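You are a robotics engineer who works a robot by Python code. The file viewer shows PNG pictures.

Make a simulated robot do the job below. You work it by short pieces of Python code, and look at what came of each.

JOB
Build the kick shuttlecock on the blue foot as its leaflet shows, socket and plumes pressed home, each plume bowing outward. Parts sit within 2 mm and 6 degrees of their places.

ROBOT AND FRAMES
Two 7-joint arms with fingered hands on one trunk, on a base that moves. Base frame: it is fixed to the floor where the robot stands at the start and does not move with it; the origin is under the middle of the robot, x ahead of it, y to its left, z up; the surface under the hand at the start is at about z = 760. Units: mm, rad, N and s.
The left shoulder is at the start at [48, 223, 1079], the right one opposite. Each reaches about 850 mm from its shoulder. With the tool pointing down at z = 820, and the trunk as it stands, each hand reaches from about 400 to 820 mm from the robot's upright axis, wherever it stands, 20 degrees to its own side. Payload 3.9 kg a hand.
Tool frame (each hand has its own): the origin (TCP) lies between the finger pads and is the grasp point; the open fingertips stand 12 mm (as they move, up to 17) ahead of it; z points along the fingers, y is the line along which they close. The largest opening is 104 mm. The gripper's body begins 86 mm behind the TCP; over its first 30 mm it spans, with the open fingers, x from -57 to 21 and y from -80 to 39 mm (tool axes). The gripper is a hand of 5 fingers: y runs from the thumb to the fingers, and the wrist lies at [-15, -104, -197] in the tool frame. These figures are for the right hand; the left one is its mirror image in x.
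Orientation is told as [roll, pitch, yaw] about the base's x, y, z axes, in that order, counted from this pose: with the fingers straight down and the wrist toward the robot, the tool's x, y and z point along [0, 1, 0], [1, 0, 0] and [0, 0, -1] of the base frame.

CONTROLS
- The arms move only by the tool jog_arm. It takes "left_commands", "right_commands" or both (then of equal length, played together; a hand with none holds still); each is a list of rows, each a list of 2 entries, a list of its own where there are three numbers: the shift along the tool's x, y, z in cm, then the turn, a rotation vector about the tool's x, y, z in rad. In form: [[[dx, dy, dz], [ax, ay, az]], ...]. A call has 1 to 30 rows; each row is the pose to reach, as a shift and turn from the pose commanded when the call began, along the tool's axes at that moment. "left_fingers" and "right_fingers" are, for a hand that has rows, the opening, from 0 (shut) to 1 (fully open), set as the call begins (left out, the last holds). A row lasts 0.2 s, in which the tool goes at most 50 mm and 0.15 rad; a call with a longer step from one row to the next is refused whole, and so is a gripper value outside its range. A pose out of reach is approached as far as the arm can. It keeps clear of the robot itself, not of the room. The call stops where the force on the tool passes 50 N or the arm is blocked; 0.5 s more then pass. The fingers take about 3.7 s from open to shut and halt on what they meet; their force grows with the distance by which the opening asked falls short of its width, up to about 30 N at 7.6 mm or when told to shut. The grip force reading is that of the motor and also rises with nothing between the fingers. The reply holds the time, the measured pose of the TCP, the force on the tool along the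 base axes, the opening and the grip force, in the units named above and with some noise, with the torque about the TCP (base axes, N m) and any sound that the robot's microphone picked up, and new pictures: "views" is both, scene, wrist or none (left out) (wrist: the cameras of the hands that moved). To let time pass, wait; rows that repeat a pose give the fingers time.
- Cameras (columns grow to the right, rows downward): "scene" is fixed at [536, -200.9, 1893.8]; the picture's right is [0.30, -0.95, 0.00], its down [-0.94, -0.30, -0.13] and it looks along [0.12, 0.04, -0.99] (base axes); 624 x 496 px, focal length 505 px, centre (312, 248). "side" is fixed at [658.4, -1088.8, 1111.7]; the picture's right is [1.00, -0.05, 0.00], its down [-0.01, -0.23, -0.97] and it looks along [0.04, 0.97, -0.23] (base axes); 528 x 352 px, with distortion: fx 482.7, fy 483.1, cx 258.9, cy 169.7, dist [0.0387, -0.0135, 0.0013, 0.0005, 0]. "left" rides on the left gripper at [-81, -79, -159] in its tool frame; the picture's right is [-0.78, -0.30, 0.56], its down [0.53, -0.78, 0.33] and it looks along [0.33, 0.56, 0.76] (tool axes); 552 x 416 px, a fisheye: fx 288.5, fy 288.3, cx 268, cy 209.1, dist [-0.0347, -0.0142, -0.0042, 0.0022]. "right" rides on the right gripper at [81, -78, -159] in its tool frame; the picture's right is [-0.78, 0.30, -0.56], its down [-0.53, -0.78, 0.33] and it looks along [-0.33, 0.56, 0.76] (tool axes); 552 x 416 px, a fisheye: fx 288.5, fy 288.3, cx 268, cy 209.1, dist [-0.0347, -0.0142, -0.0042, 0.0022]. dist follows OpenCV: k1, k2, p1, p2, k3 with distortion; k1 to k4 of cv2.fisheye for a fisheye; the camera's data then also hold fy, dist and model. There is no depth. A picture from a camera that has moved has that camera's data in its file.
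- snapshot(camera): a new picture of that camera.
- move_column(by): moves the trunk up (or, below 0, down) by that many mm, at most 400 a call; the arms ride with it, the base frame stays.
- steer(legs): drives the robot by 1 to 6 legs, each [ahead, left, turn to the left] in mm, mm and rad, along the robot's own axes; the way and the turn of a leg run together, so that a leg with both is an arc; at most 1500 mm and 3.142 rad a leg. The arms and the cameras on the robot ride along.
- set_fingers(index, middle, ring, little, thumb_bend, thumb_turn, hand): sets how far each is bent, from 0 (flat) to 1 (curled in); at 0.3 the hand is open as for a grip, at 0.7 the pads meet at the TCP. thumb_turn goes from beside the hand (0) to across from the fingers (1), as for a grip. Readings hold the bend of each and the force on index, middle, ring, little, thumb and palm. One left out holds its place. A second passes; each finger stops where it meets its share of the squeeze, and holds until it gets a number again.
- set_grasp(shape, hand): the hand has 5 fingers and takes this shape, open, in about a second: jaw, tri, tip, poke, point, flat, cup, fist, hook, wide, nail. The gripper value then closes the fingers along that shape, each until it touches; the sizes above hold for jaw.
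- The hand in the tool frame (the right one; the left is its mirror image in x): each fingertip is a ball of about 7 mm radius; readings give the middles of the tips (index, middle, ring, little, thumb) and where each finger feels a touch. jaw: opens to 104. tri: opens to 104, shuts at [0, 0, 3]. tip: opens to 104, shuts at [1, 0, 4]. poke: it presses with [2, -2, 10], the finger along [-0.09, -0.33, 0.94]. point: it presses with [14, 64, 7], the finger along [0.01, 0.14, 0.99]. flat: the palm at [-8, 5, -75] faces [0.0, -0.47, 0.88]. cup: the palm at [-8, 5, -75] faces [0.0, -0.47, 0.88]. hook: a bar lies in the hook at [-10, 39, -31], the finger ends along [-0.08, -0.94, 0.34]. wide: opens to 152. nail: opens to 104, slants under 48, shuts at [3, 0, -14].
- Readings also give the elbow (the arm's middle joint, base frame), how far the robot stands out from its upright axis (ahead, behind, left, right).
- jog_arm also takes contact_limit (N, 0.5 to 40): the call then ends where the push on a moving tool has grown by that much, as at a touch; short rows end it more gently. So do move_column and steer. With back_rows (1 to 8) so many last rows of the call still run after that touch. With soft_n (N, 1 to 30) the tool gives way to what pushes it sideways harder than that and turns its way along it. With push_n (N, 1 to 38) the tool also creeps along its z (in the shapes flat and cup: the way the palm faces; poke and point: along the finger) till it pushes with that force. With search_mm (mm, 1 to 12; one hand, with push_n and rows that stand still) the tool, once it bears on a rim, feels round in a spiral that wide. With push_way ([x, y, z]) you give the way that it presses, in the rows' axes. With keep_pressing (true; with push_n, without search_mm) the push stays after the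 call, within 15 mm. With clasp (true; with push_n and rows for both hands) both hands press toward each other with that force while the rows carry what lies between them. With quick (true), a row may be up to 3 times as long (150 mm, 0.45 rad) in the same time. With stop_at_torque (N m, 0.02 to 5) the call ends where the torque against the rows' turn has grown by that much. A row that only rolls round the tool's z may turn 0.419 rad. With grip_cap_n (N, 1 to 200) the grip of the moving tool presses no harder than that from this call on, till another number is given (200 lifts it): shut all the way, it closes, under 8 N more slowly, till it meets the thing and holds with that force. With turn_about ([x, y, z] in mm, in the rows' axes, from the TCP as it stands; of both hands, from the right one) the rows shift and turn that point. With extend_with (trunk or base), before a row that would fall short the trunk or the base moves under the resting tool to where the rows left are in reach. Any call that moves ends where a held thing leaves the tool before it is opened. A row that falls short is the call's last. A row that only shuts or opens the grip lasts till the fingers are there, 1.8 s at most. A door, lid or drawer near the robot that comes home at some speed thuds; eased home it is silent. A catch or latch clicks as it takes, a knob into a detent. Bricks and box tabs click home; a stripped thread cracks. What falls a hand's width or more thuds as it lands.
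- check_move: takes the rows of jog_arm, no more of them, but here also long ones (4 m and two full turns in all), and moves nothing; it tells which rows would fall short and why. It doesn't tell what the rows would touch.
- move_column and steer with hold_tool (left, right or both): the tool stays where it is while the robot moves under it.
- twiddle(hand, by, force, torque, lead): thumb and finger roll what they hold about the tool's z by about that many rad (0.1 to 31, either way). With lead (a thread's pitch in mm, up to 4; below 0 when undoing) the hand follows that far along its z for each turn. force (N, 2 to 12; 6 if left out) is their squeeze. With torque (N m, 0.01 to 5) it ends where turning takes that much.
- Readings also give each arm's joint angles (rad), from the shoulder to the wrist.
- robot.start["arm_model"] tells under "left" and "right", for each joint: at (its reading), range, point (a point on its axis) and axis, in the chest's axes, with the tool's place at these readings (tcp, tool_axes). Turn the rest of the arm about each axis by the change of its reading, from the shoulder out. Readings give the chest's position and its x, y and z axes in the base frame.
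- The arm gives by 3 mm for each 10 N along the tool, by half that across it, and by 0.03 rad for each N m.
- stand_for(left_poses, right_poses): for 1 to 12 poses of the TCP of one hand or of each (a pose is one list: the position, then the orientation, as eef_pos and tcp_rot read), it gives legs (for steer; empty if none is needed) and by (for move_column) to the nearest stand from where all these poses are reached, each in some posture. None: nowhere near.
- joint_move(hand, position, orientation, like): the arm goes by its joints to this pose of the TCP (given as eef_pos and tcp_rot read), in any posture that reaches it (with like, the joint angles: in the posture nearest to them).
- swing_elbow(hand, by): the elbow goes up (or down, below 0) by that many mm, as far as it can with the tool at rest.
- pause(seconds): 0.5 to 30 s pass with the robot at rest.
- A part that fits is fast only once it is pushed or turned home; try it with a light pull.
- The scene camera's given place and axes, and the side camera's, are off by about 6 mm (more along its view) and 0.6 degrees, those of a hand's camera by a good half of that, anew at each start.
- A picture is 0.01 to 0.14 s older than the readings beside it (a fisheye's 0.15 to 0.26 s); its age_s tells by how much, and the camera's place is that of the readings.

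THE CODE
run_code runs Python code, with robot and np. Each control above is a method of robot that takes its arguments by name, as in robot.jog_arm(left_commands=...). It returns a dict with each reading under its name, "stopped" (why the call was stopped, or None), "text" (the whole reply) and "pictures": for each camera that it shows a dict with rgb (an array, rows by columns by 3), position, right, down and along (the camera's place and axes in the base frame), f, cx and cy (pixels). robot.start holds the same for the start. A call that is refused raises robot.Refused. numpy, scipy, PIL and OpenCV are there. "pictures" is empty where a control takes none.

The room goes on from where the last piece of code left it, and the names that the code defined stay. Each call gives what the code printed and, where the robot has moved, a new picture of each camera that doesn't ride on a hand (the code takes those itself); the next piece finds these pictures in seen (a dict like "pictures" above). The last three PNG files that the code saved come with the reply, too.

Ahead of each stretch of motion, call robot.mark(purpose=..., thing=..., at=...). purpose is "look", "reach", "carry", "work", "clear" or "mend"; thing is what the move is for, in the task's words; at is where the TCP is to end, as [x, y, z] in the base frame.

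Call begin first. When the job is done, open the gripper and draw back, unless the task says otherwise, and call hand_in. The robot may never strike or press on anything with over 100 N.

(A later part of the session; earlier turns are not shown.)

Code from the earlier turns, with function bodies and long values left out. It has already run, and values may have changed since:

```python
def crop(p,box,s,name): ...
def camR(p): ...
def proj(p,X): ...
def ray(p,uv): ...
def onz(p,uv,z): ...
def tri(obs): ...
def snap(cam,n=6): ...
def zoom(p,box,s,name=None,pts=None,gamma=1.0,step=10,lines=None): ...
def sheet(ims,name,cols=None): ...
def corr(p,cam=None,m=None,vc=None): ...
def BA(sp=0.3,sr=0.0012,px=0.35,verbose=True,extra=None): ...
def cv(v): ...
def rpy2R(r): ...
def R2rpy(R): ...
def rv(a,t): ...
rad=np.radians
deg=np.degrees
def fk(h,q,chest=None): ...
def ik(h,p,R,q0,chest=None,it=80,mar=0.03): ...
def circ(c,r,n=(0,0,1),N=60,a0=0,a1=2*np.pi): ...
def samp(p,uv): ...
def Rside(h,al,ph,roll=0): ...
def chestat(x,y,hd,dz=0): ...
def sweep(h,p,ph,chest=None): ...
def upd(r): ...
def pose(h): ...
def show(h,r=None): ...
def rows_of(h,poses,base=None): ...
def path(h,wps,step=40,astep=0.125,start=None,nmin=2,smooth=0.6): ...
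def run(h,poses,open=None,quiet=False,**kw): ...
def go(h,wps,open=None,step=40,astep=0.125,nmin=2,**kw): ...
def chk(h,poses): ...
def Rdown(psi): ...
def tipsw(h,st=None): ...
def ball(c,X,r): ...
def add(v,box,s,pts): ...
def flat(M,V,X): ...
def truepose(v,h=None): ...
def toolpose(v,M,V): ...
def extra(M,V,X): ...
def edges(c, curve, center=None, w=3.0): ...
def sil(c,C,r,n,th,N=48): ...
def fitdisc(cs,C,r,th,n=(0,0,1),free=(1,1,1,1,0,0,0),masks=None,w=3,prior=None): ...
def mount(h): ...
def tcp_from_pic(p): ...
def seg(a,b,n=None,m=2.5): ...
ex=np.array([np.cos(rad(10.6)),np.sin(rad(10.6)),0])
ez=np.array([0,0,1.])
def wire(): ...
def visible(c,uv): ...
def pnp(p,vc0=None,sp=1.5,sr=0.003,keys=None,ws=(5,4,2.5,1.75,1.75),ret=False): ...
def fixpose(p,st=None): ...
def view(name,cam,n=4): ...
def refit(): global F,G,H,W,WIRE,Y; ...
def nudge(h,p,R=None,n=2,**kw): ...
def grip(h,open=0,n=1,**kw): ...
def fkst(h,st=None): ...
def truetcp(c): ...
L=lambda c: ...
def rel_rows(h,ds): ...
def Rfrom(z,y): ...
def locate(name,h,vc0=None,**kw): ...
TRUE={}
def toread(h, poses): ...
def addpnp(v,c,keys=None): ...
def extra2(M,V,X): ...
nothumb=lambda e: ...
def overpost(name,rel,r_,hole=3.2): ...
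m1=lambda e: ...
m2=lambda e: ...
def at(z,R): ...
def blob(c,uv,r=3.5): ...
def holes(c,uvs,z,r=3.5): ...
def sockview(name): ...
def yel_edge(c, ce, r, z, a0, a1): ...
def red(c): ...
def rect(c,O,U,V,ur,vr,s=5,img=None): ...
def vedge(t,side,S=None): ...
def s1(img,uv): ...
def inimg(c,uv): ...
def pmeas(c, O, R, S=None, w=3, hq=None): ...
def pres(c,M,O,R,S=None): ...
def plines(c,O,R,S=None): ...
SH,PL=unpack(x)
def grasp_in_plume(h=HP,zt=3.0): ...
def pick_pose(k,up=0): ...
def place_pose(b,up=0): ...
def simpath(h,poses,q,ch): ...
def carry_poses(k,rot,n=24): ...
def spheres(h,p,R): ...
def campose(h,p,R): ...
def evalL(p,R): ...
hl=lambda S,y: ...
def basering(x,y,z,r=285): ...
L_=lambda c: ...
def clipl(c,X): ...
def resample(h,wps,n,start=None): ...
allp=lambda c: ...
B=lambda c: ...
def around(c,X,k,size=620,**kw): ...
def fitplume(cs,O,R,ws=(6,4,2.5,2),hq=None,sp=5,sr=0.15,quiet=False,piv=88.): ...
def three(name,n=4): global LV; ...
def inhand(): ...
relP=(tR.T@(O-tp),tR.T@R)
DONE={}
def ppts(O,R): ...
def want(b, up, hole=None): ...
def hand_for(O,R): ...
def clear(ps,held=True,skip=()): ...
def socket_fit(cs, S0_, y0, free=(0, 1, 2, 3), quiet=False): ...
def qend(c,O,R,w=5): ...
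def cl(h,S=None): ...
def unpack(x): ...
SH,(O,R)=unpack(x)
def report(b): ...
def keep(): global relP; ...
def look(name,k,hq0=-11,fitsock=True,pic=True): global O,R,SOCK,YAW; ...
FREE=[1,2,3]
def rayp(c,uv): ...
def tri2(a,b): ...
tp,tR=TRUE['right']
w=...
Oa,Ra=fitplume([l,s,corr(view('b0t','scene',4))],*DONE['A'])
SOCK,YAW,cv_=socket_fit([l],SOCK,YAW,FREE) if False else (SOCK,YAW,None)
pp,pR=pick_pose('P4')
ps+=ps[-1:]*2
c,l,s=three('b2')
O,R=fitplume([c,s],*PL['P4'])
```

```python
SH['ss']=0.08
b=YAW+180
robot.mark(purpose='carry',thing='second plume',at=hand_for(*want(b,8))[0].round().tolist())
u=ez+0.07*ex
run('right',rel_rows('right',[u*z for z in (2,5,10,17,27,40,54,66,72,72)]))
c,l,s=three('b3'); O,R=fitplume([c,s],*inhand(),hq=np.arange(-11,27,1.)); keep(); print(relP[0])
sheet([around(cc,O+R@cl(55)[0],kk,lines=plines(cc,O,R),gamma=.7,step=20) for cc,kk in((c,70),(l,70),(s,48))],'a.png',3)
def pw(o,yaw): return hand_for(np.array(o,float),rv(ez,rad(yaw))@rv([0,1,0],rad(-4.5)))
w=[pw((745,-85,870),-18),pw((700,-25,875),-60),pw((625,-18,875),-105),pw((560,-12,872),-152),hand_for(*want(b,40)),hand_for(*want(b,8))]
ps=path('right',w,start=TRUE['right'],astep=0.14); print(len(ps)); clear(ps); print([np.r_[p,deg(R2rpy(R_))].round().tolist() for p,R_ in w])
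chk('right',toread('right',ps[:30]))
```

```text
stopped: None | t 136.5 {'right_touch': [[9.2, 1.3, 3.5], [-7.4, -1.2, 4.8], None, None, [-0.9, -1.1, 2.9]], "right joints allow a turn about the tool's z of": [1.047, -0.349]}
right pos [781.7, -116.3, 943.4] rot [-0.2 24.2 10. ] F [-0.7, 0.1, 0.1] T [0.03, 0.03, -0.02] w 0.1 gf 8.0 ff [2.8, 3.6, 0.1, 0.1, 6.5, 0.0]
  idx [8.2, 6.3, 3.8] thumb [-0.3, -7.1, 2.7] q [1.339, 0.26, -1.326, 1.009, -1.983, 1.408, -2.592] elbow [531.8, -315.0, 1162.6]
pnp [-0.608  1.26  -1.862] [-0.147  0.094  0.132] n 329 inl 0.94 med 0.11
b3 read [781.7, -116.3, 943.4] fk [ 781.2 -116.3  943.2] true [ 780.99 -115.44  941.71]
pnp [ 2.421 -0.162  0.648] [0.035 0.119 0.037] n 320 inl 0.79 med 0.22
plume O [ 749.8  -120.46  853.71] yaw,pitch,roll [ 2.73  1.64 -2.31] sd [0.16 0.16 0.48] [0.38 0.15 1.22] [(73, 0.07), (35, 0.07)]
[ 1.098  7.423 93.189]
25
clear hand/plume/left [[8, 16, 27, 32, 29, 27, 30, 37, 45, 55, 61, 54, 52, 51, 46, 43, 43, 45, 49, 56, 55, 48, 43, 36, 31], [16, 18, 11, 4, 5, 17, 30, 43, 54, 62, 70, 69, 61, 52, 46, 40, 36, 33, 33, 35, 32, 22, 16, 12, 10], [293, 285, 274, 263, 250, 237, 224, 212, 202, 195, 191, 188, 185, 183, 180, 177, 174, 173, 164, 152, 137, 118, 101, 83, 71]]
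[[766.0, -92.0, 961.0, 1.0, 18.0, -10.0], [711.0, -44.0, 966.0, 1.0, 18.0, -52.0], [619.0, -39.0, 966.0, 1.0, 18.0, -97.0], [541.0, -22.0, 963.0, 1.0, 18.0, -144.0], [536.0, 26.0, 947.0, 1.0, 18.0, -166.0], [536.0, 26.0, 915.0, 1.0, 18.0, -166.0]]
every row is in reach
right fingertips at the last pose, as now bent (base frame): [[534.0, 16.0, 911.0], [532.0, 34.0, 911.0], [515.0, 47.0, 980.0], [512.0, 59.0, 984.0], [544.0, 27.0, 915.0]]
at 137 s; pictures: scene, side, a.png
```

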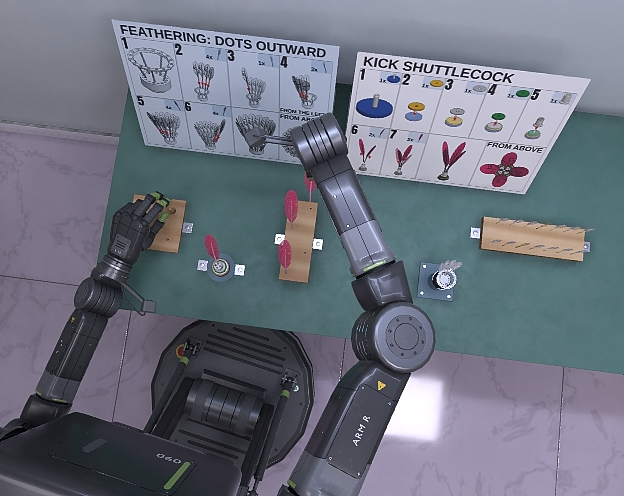

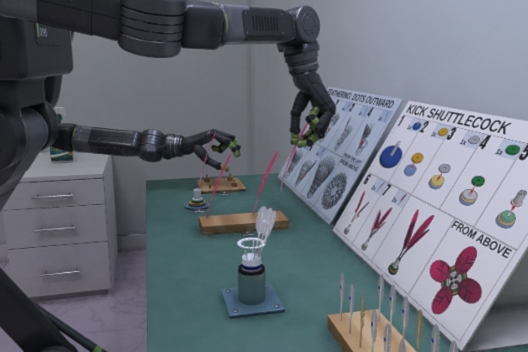

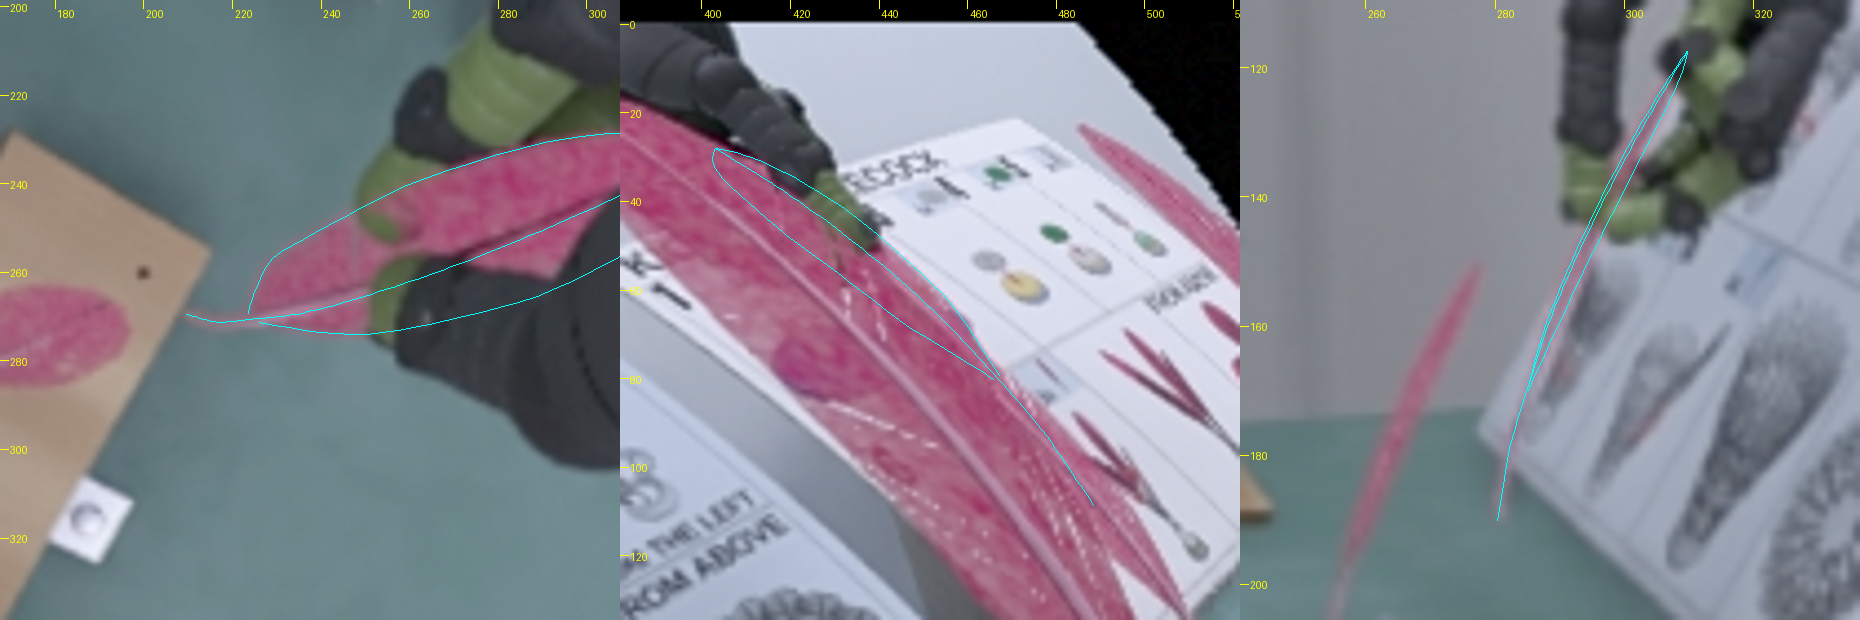

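```python
w=[pw((766,-85,882),-16),pw((725,-25,885),-56),pw((632,-20,880),-104),pw((558,-12,872),-152),hand_for(want(b,40)[0]-3*ex,want(b,40)[1]),hand_for(*want(b,9))]
ps=path('right',w,start=TRUE['right'],astep=0.135); ps+=ps[-1:]*2; print(len(ps)); clear(ps)
r=chk('right',toread('right',ps))
if 'every row is in reach' in r['text'] and len(ps)<=30:
    run('right',toread('right',ps))
    d=look('b4',2)
```

```text
28
clear hand/plume/left [[8, 18, 32, 41, 47, 46, 44, 45, 47, 51, 59, 66, 58, 55, 55, 49, 46, 45, 47, 51, 58, 56, 50, 46, 38, 31, 31, 31], [14, 12, 16, 21, 18, 21, 30, 41, 50, 55, 61, 69, 72, 62, 54, 46, 41, 36, 33, 33, 36, 32, 24, 19, 14, 10, 10, 10], [295, 289, 283, 273, 260, 247, 235, 222, 212, 205, 199, 194, 191, 189, 186, 182, 178, 175, 173, 162, 150, 134, 116, 100, 83, 72, 72, 72]]
every row is in reach
right fingertips at the last pose, as now bent (base frame): [[534.0, 16.0, 912.0], [532.0, 34.0, 912.0], [515.0, 47.0, 981.0], [512.0, 59.0, 985.0], [544.0, 27.0, 916.0]]
stopped: None | t 142.6 {'left_mean force': [-0.2, -0.14, -0.03], 'right_mean force': [0.22, -0.16, -0.04], 'right_touch': [[9.3, 1.5, 3.1], [-8.7, -0.4, 4.1], None, None, [-0.7, -0.6, 3.7]], "right joints allow a turn about the tool's z of": [2.269, -3.491]}
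right pos [534.9, 26.1, 915.0] rot [   0.8   17.5 -166.6] F [0.6, 0.9, 0.4] T [-0.05, 0.0, 0.05] w 0.1 gf 7.8 ff [2.8, 3.6, 0.0, 0.0, 6.4, 0.0]
  idx [8.2, 6.3, 3.8] thumb [-0.3, -7.1, 2.7] q [1.386, 0.051, -1.663, 1.557, -1.44, 1.574, 1.283] elbow [539.2, -245.4, 1170.2]
pnp [3.077 0.444 1.356] [ 0.014 -0.222 -0.005] n 266 inl 0.93 med 0.12
b4 read [534.9, 26.1, 915.0] fk [533.2  25.8 918.6] true [538.67  26.59 916.2 ]
pnp [0.646 0.167 1.411] [0.006 0.083 0.046] n 319 inl 0.79 med 0.21
socket [561.54  28.72 802.55   6.05   8.51   2.07   4.55] [(np.float64(-0.0), np.float64(0.04)), (np.float64(0.01), np.float64(-0.01))] 0.17
plume O [560.64  29.26 825.11] yaw,pitch,roll [-174.68   -4.1    -0.3 ] sd [0.22 0.21 0.47] [0.28 0.22 1.19] [(72, 0.15), (41, 0.14), (31, 0.12)]
end seen at [-14.3  -7.6  16.1]
end-hole [3.72 1.1  8.94] stub dir [-0.047 -0.01   0.999] turn needed [-0.35  0.44  0.75]
at 143 s; pictures: scene, side, a.png
```

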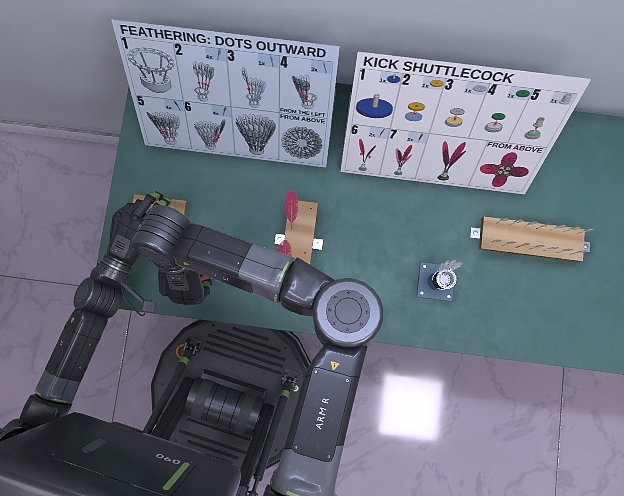

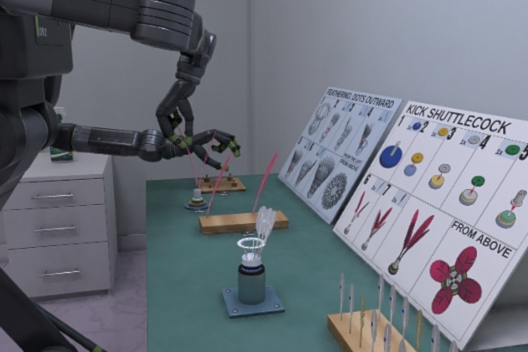

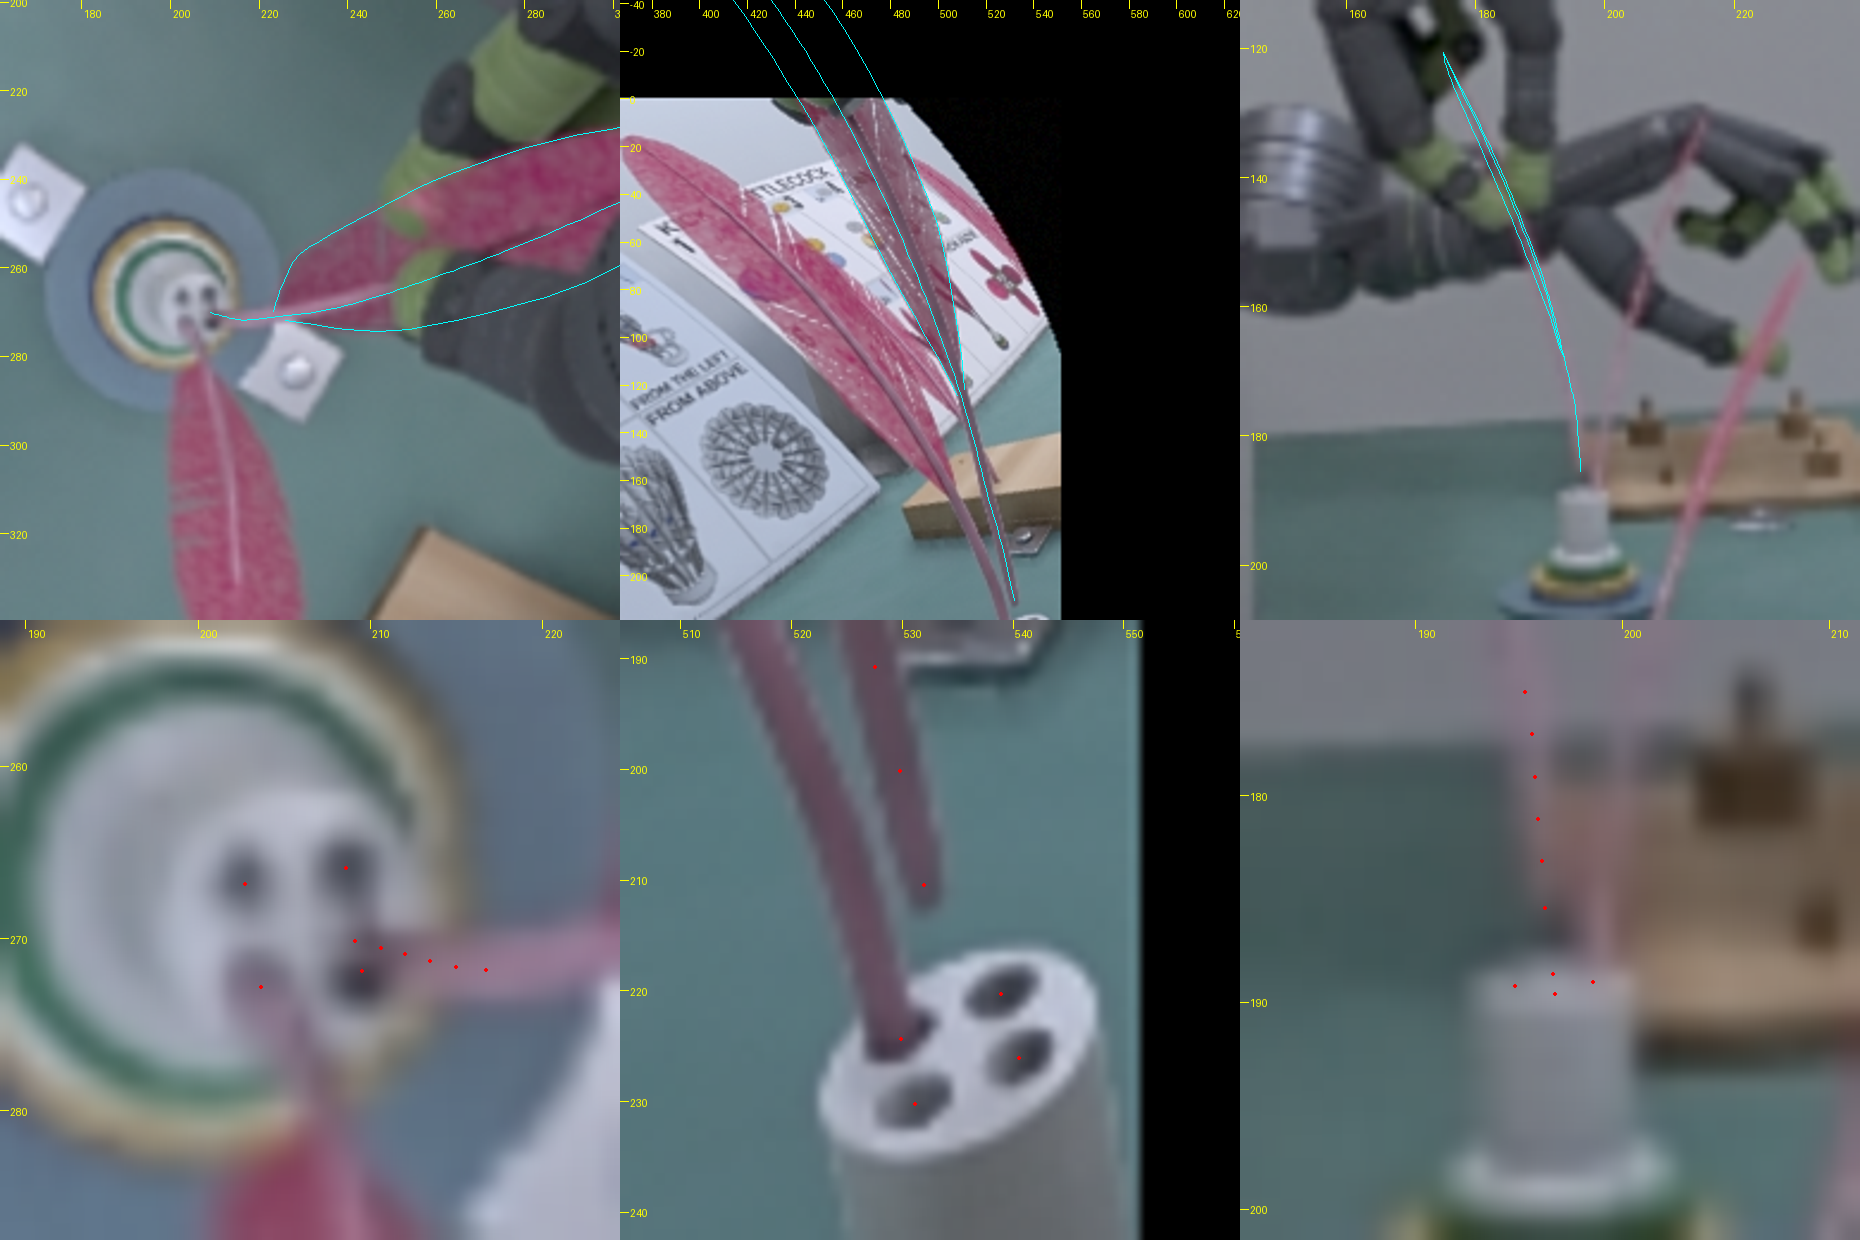

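```python
keep(); b=YAW+180
ps=path('right',[hand_for(*want(b,3))],start=TRUE['right'],step=4); ps+=ps[-1:]*2
run('right',toread('right',ps)); d=look('b5',2)
```

```text
stopped: None | t 143.9 {'left_mean force': [-0.34, 0.23, -0.39], 'right_mean force': [0.11, 0.23, 0.24], 'right_touch': [[9.0, 0.8, 3.1], [-8.1, -0.4, 3.7], None, None, [-1.0, -0.7, 2.5]], "right joints allow a turn about the tool's z of": [2.269, -3.491]}
right pos [533.0, 25.4, 911.9] rot [   1.4   17.5 -165.9] F [0.0, -0.3, 0.2] T [0.01, 0.0, -0.02] w 0.1 gf 7.5 ff [2.9, 3.7, 0.1, 0.0, 6.4, 0.0]
  idx [8.2, 6.3, 3.8] thumb [-0.3, -7.1, 2.7] q [1.381, 0.045, -1.674, 1.559, -1.449, 1.573, 1.285] elbow [539.0, -244.3, 1168.7]
pnp [ 2.801  0.507 -0.086] [ 0.032 -0.179 -0.01 ] n 250 inl 0.92 med 0.13
b5 read [533.0, 25.4, 911.9] fk [530.7  25.4 914. ] true [536.37  26.01 911.71]
pnp [0.44  0.295 1.311] [ 0.015  0.037 -0.02 ] n 321 inl 0.8 med 0.19
socket [561.55  28.75 802.57   5.94   8.49   2.02   4.57] [(np.float64(-0.0), np.float64(0.25)), (np.float64(0.09), np.float64(-0.04))] 0.18
plume O [557.9   28.53 819.48] yaw,pitch,roll [-173.12   -4.38    0.11] sd [0.21 0.19 0.46] [0.26 0.21 1.09] [(71, 0.12), (46, 0.1), (30, 0.08)]
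end seen at [-13.5   4.2  16.1]
end-hole [0.91 0.22 3.28] stub dir [-0.043 -0.003  0.999] turn needed [ 0.09  0.21 -0.96]
at 144 s; pictures: scene, side, a.png
```

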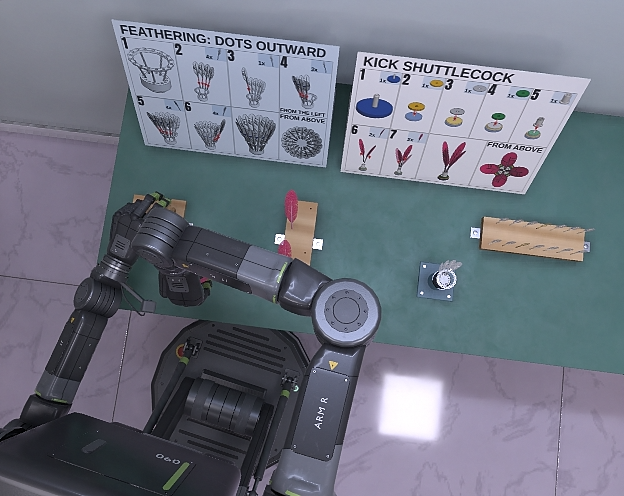

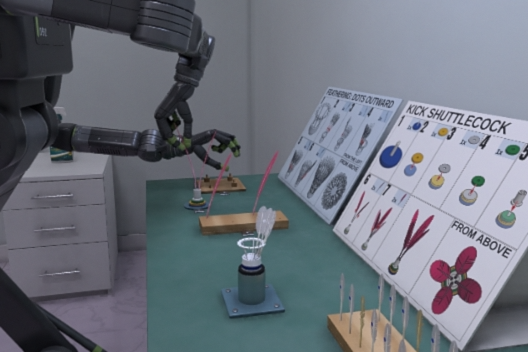

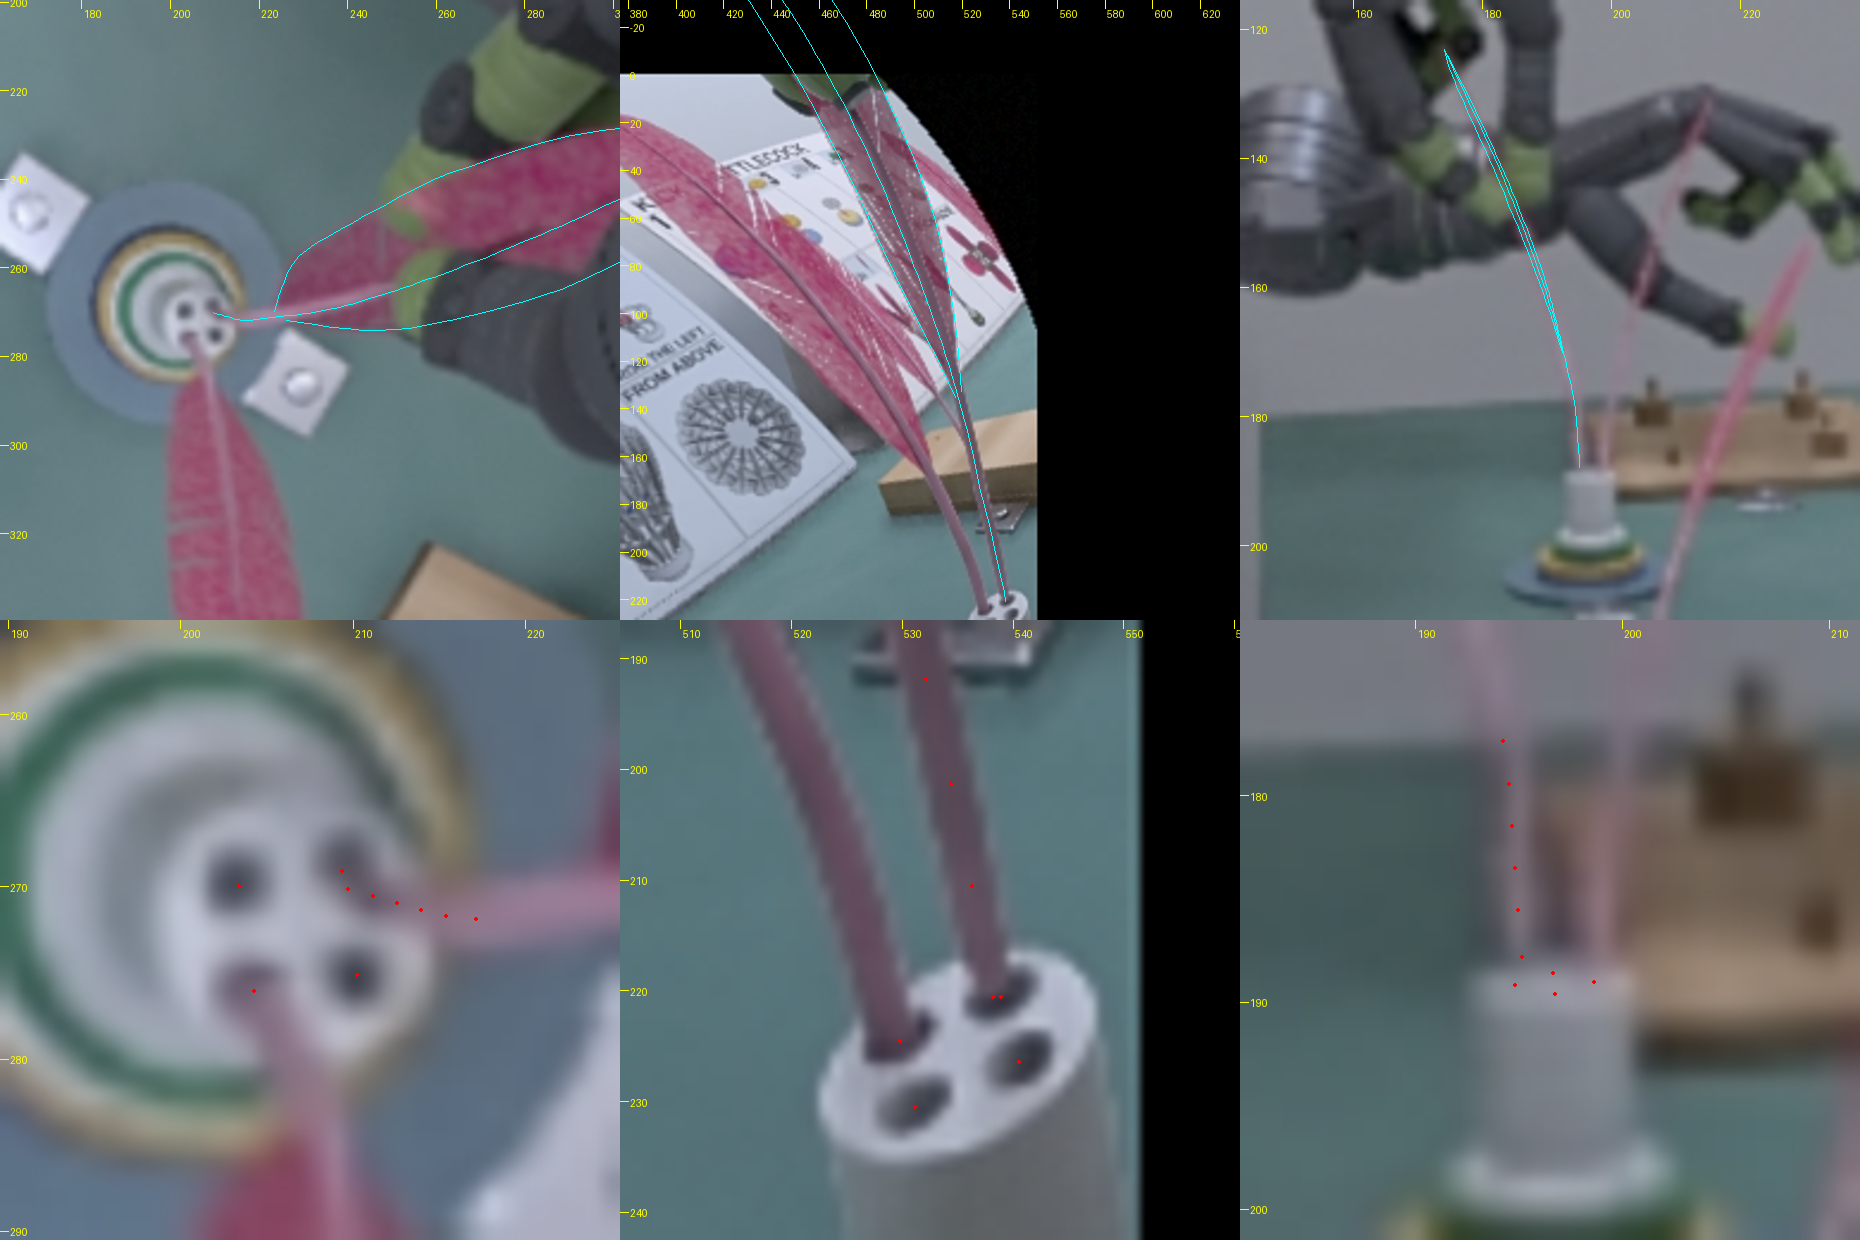

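```python
keep(); b=YAW+180
def feed(b,zs):
    # keep the hand's turn, only shift
    tp,tR=TRUE['right']; E=O+R@cl(-SH['stub'])[0]; hole=SOCK+rv(ez,rad(b))@[4.56,0,0]
    return rel_rows('right',[hole+ez*z-E for z in zs])
r=run('right',feed(b,(1.8,1.2,0.3,-0.8,-2,-3.5,-5,-5)),contact_limit=2.5); print(r.get('heard'))
FREE=[1,3]; d=look('b6',2,hq0=-5)
```

```text
stopped: None | t 145.8 {'right_touch': [[9.1, 1.7, 3.2], [-7.3, -1.1, 4.4], None, None, [-0.3, -0.6, 2.7]], "right joints allow a turn about the tool's z of": [2.269, -3.491]}
right pos [530.8, 23.8, 902.9] rot [   1.4   17.5 -166. ] F [0.3, -1.1, -0.7] T [-0.03, -0.02, -0.02] w 0.1 gf 8.3 ff [2.8, 3.7, 0.0, 0.1, 6.4, 0.0]
  idx [8.2, 6.3, 3.8] thumb [-0.3, -7.1, 2.7] q [1.368, 0.045, -1.686, 1.552, -1.461, 1.562, 1.279] elbow [537.6, -247.5, 1164.0]
None
pnp [4.79  0.792 0.61 ] [ 0.096 -0.3    0.033] n 231 inl 0.92 med 0.11
b6 read [530.8, 23.8, 902.9] fk [530.4  24.4 905.3] true [536.48  24.86 903.39]
pnp [0.59  0.356 1.229] [ 0.016  0.027 -0.021] n 319 inl 0.79 med 0.22
socket [561.68  28.62 802.43   5.21   8.48   1.98   4.5 ] [(np.float64(-0.04), np.float64(-0.0)), (np.float64(-0.03), np.float64(-0.02))] 0.21
plume O [557.4   28.2  811.18] yaw,pitch,roll [-172.59   -4.89   -0.37] sd [0.25 0.23 0.56] [0.28 0.26 1.14] [(67, 0.13), (41, 0.1), (5, 0.46)]
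end-hole [ 0.15  0.07 -4.87] stub dir [-0.033 -0.011  0.999] turn needed [-0.34 -0.35 -2.17]
at 146 s; pictures: scene, side, a.png
```

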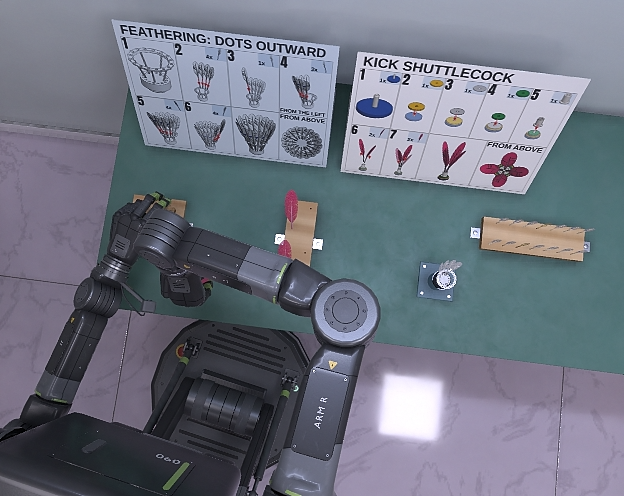

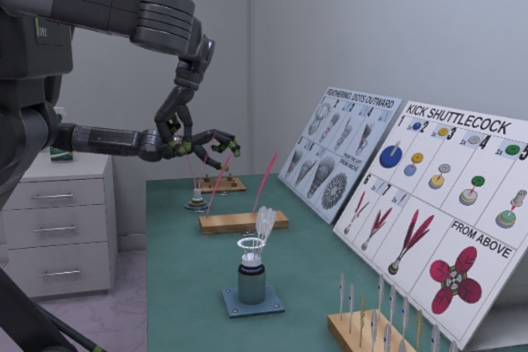

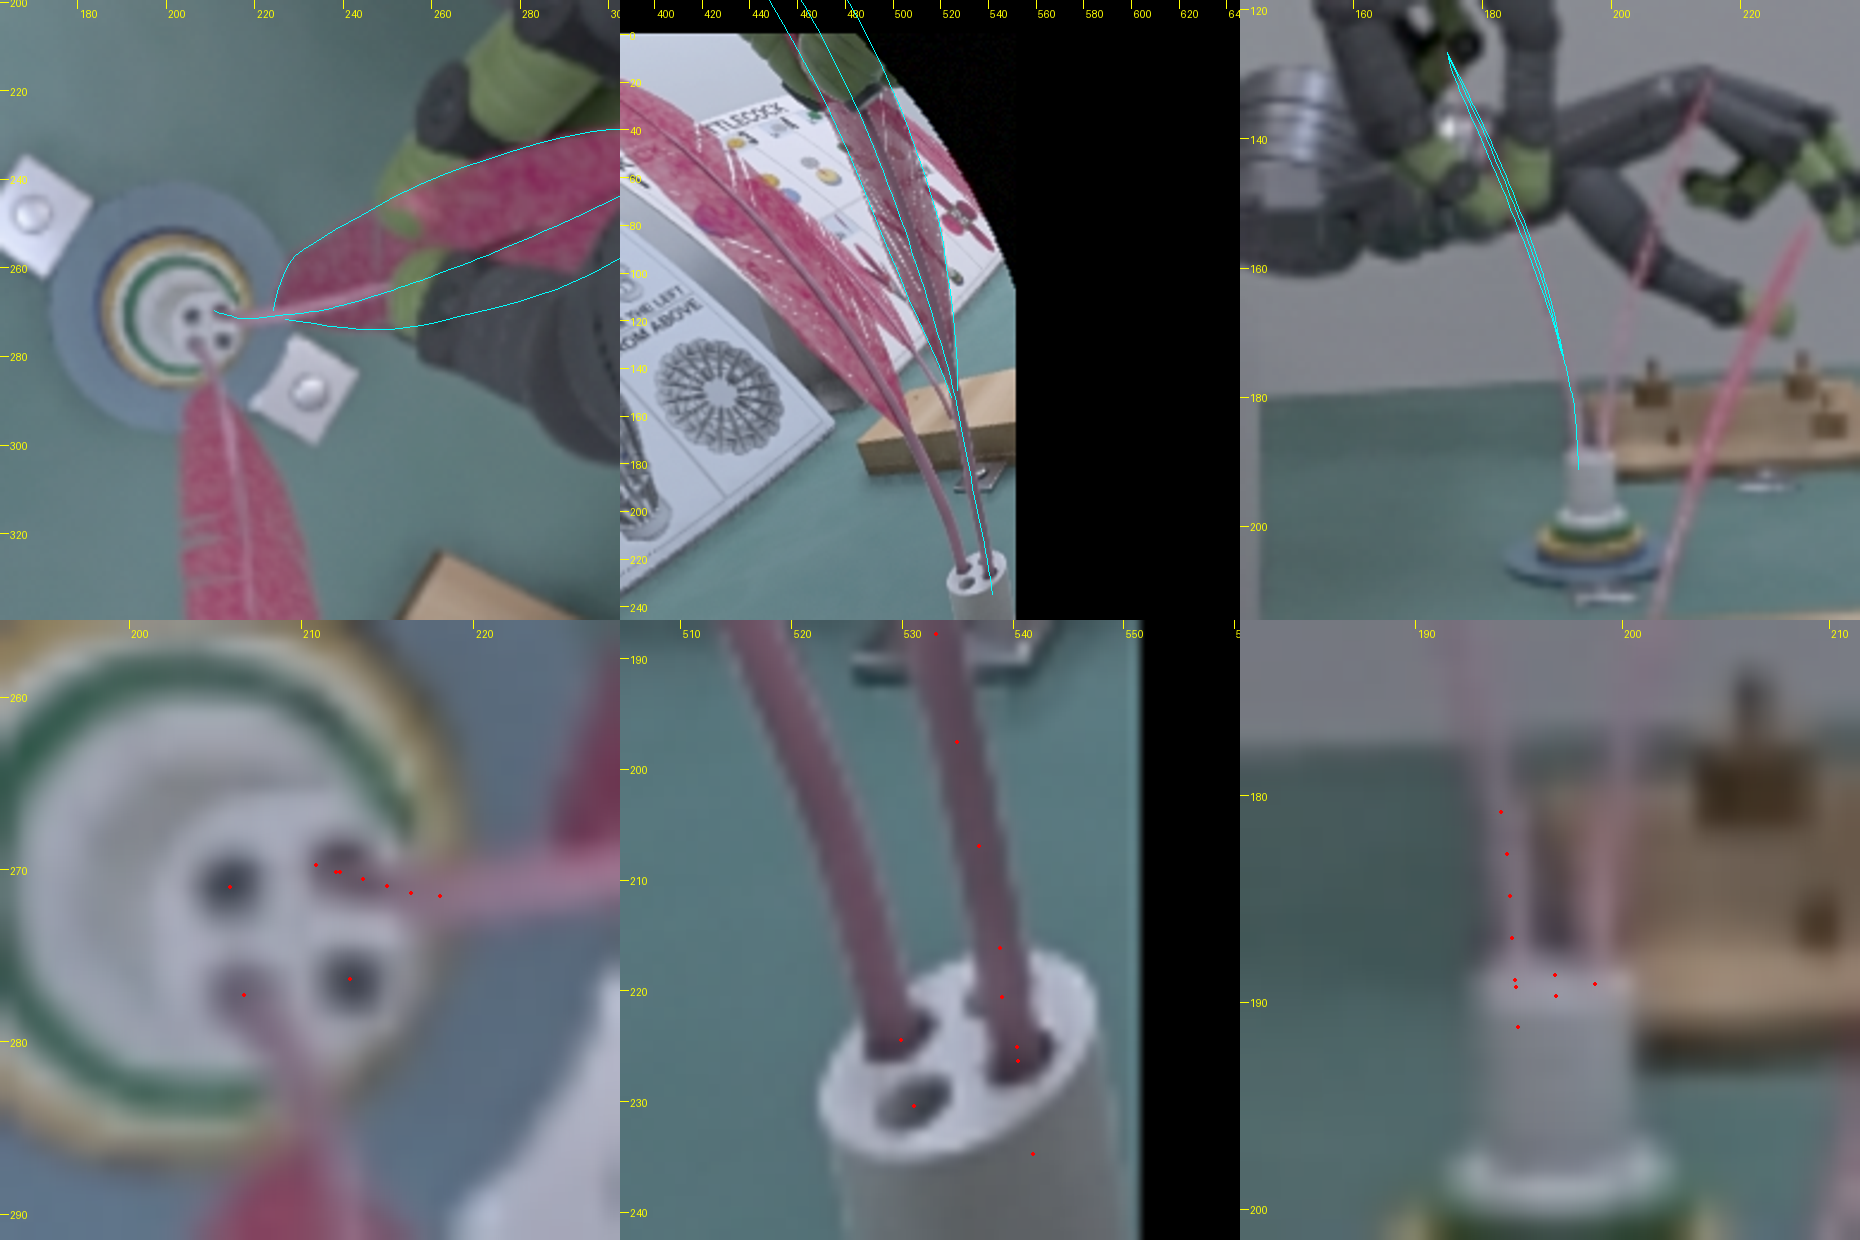

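```python
keep(); YAW=5.7; b=YAW+180
robot.mark(purpose='work',thing='second plume',at=hand_for(*want(b,-13))[0].round().tolist())
ps=[hand_for(*want(b,z)) for z in (-6.2,-7.6,-9,-10,-11,-11.8,-12.6,-13.3,-14,-14.7,-15.4)]
r=run('right',toread('right',ps),contact_limit=3); print(r.get('heard'))
d=look('b7',2,hq0=4)
```

```text
stopped: stopped in row 11 (right hand): the force on the tool changed by as much as was asked; the commanded pose now lies on the row's line, as far along as the tool got | t 148.8 {'right_touch': [[8.7, 0.9, 3.3], [-8.1, -1.1, 4.1], None, None, [-1.0, -1.4, 3.1]], "right joints allow a turn about the tool's z of": [2.094, -3.491], 'heard': 'snap', 'stopped in row 11 (right hand)': "the force on the tool changed by as much as was asked; the commanded pose now lies on the row's line, as far along as the tool got"}
right pos [532.3, 24.9, 894.9] rot [   1.4   17.6 -167.4] F [-0.4, 0.2, 1.1] T [-0.03, -0.02, 0.01] w 0.1 gf 7.9 ff [2.9, 3.7, 0.0, 0.1, 6.6, 0.0]
  idx [8.2, 6.3, 3.8] thumb [-0.3, -7.1, 2.7] q [1.353, 0.044, -1.695, 1.541, -1.471, 1.545, 1.295] elbow [533.3, -243.2, 1160.7]
snap
pnp [ 2.284  1.    -0.181] [ 0.015 -0.172 -0.027] n 225 inl 0.89 med 0.12
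b7 read [532.3, 24.9, 894.9] fk [529.9  24.8 896.7] true [535.15  25.97 894.61]
pnp [0.3   0.355 1.259] [ 0.021  0.027 -0.024] n 316 inl 0.79 med 0.22
socket [561.71  28.42 802.48   6.57   8.52   2.07   4.54] [(np.float64(-0.02), np.float64(-0.01)), (np.float64(-0.01), np.float64(-0.01))] 0.18
plume O [557.16  27.89 803.78] yaw,pitch,roll [-176.18   -4.23   -0.24] sd [0.2  0.19 0.39] [0.25 0.26 0.75] [(59, 0.14), (36, 0.17), (13, 0.09)]
end-hole [  0.03   0.05 -12.33] stub dir [-0.045 -0.007  0.999] turn needed [-0.27  0.32  2.76]
at 149 s; pictures: scene, side, a.png
```

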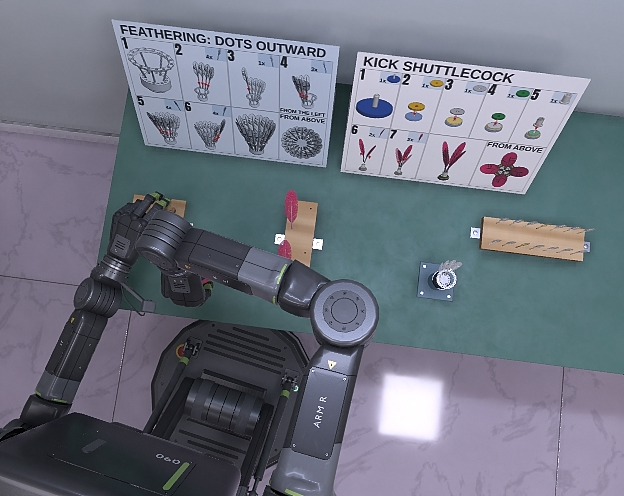

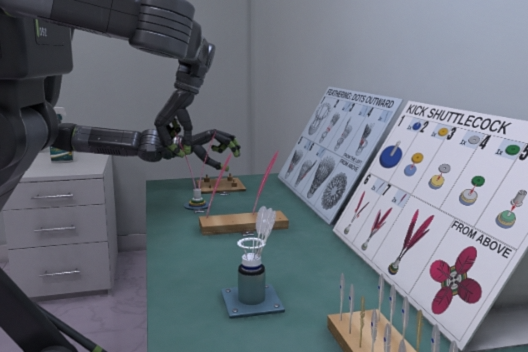

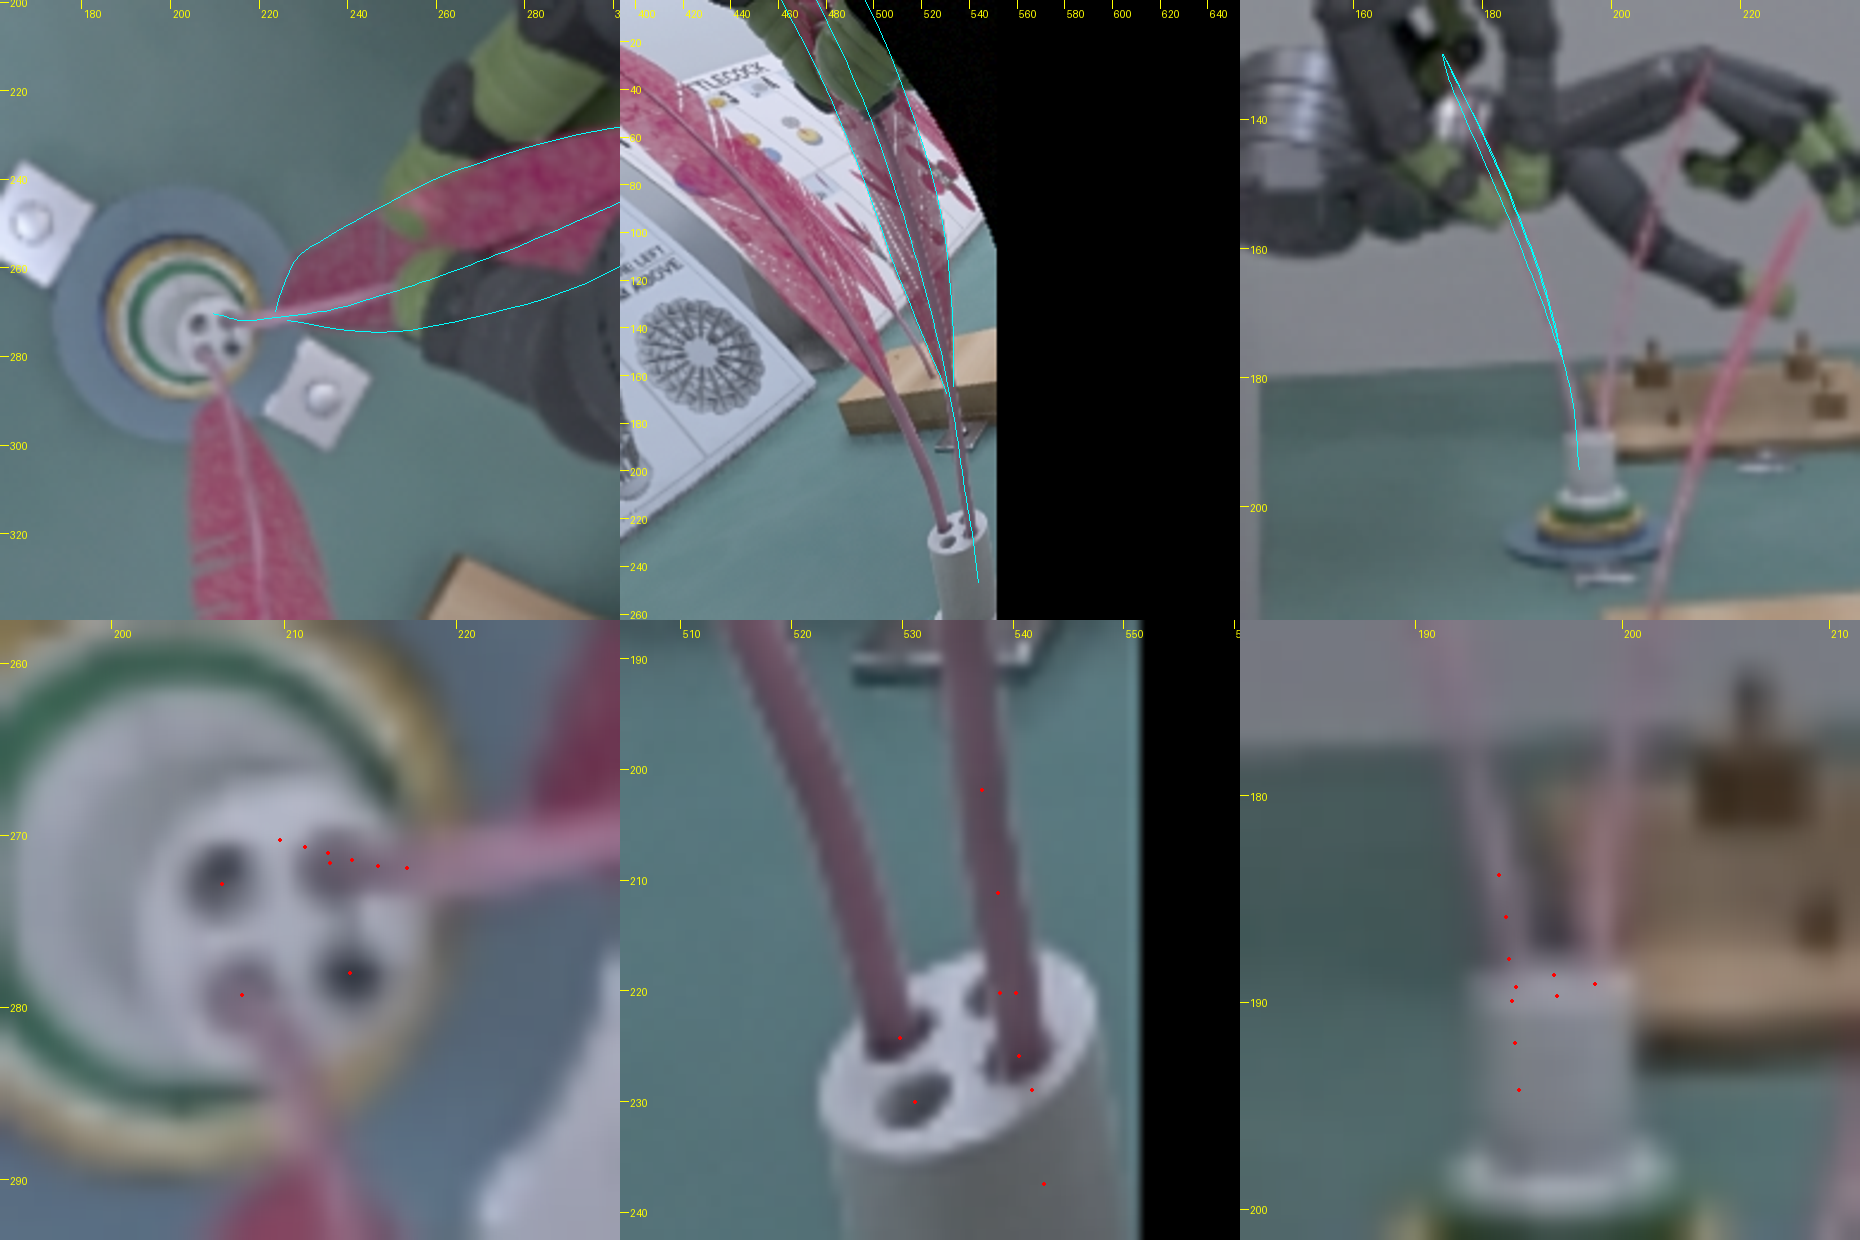

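```python
S0=SOCK.copy(); T0=TRUE['right']
r=run('right',rel_rows('right',[ez*z for z in (0.7,1.4,1.9,1.9,1.9)])); print(r.get('heard'))
d=look('b8',2,hq0=0); print('socket moved',SOCK-S0,'hand moved',TRUE['right'][0]-T0[0])
```

```text
stopped: None | t 149.9 {'left_mean force': [0.07, 0.12, -0.36], 'right_mean force': [0.06, -0.3, -0.7], 'right_touch': [[8.7, 1.1, 2.4], [-8.0, -0.8, 4.6], None, None, [-1.0, -1.4, 2.9]], "right joints allow a turn about the tool's z of": [2.094, -3.491]}
right pos [532.6, 26.2, 895.7] rot [   1.4   17.4 -167.5] F [0.4, -0.5, -1.1] T [0.0, -0.02, 0.01] w 0.1 gf 7.8 ff [2.8, 3.7, 0.0, 0.1, 6.5, 0.0]
  idx [8.2, 6.3, 3.8] thumb [-0.3, -7.1, 2.7] q [1.354, 0.04, -1.693, 1.539, -1.47, 1.546, 1.297] elbow [535.8, -244.9, 1157.8]
None
pnp [2.451 0.454 0.557] [ 0.014 -0.218  0.001] n 225 inl 0.9 med 0.12
b8 read [532.6, 26.2, 895.7] fk [529.7  26.5 897.7] true [535.73  26.7  896.11]
pnp [0.482 0.371 1.285] [ 0.009  0.034 -0.021] n 318 inl 0.8 med 0.21
socket [560.79  28.42 803.28   5.52   8.48   2.04   4.5 ] [(np.float64(-0.03), np.float64(0.06)), (np.float64(0.04), np.float64(-0.02))] 0.18
plume O [555.96  28.12 804.07] yaw,pitch,roll [-175.14   -5.22    0.36] sd [0.19 0.19 0.47] [0.26 0.21 0.98] [(65, 0.18), (36, 0.22), (30, 0.11)]
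end-hole [ -0.46   0.04 -12.84] stub dir [-0.028  0.004  1.   ] turn needed [ 0.42 -0.61  0.63]
socket moved [-0.919 -0.004  0.798] hand moved [0.575 0.729 1.5  ]
at 150 s; pictures: scene, side, a.png
```

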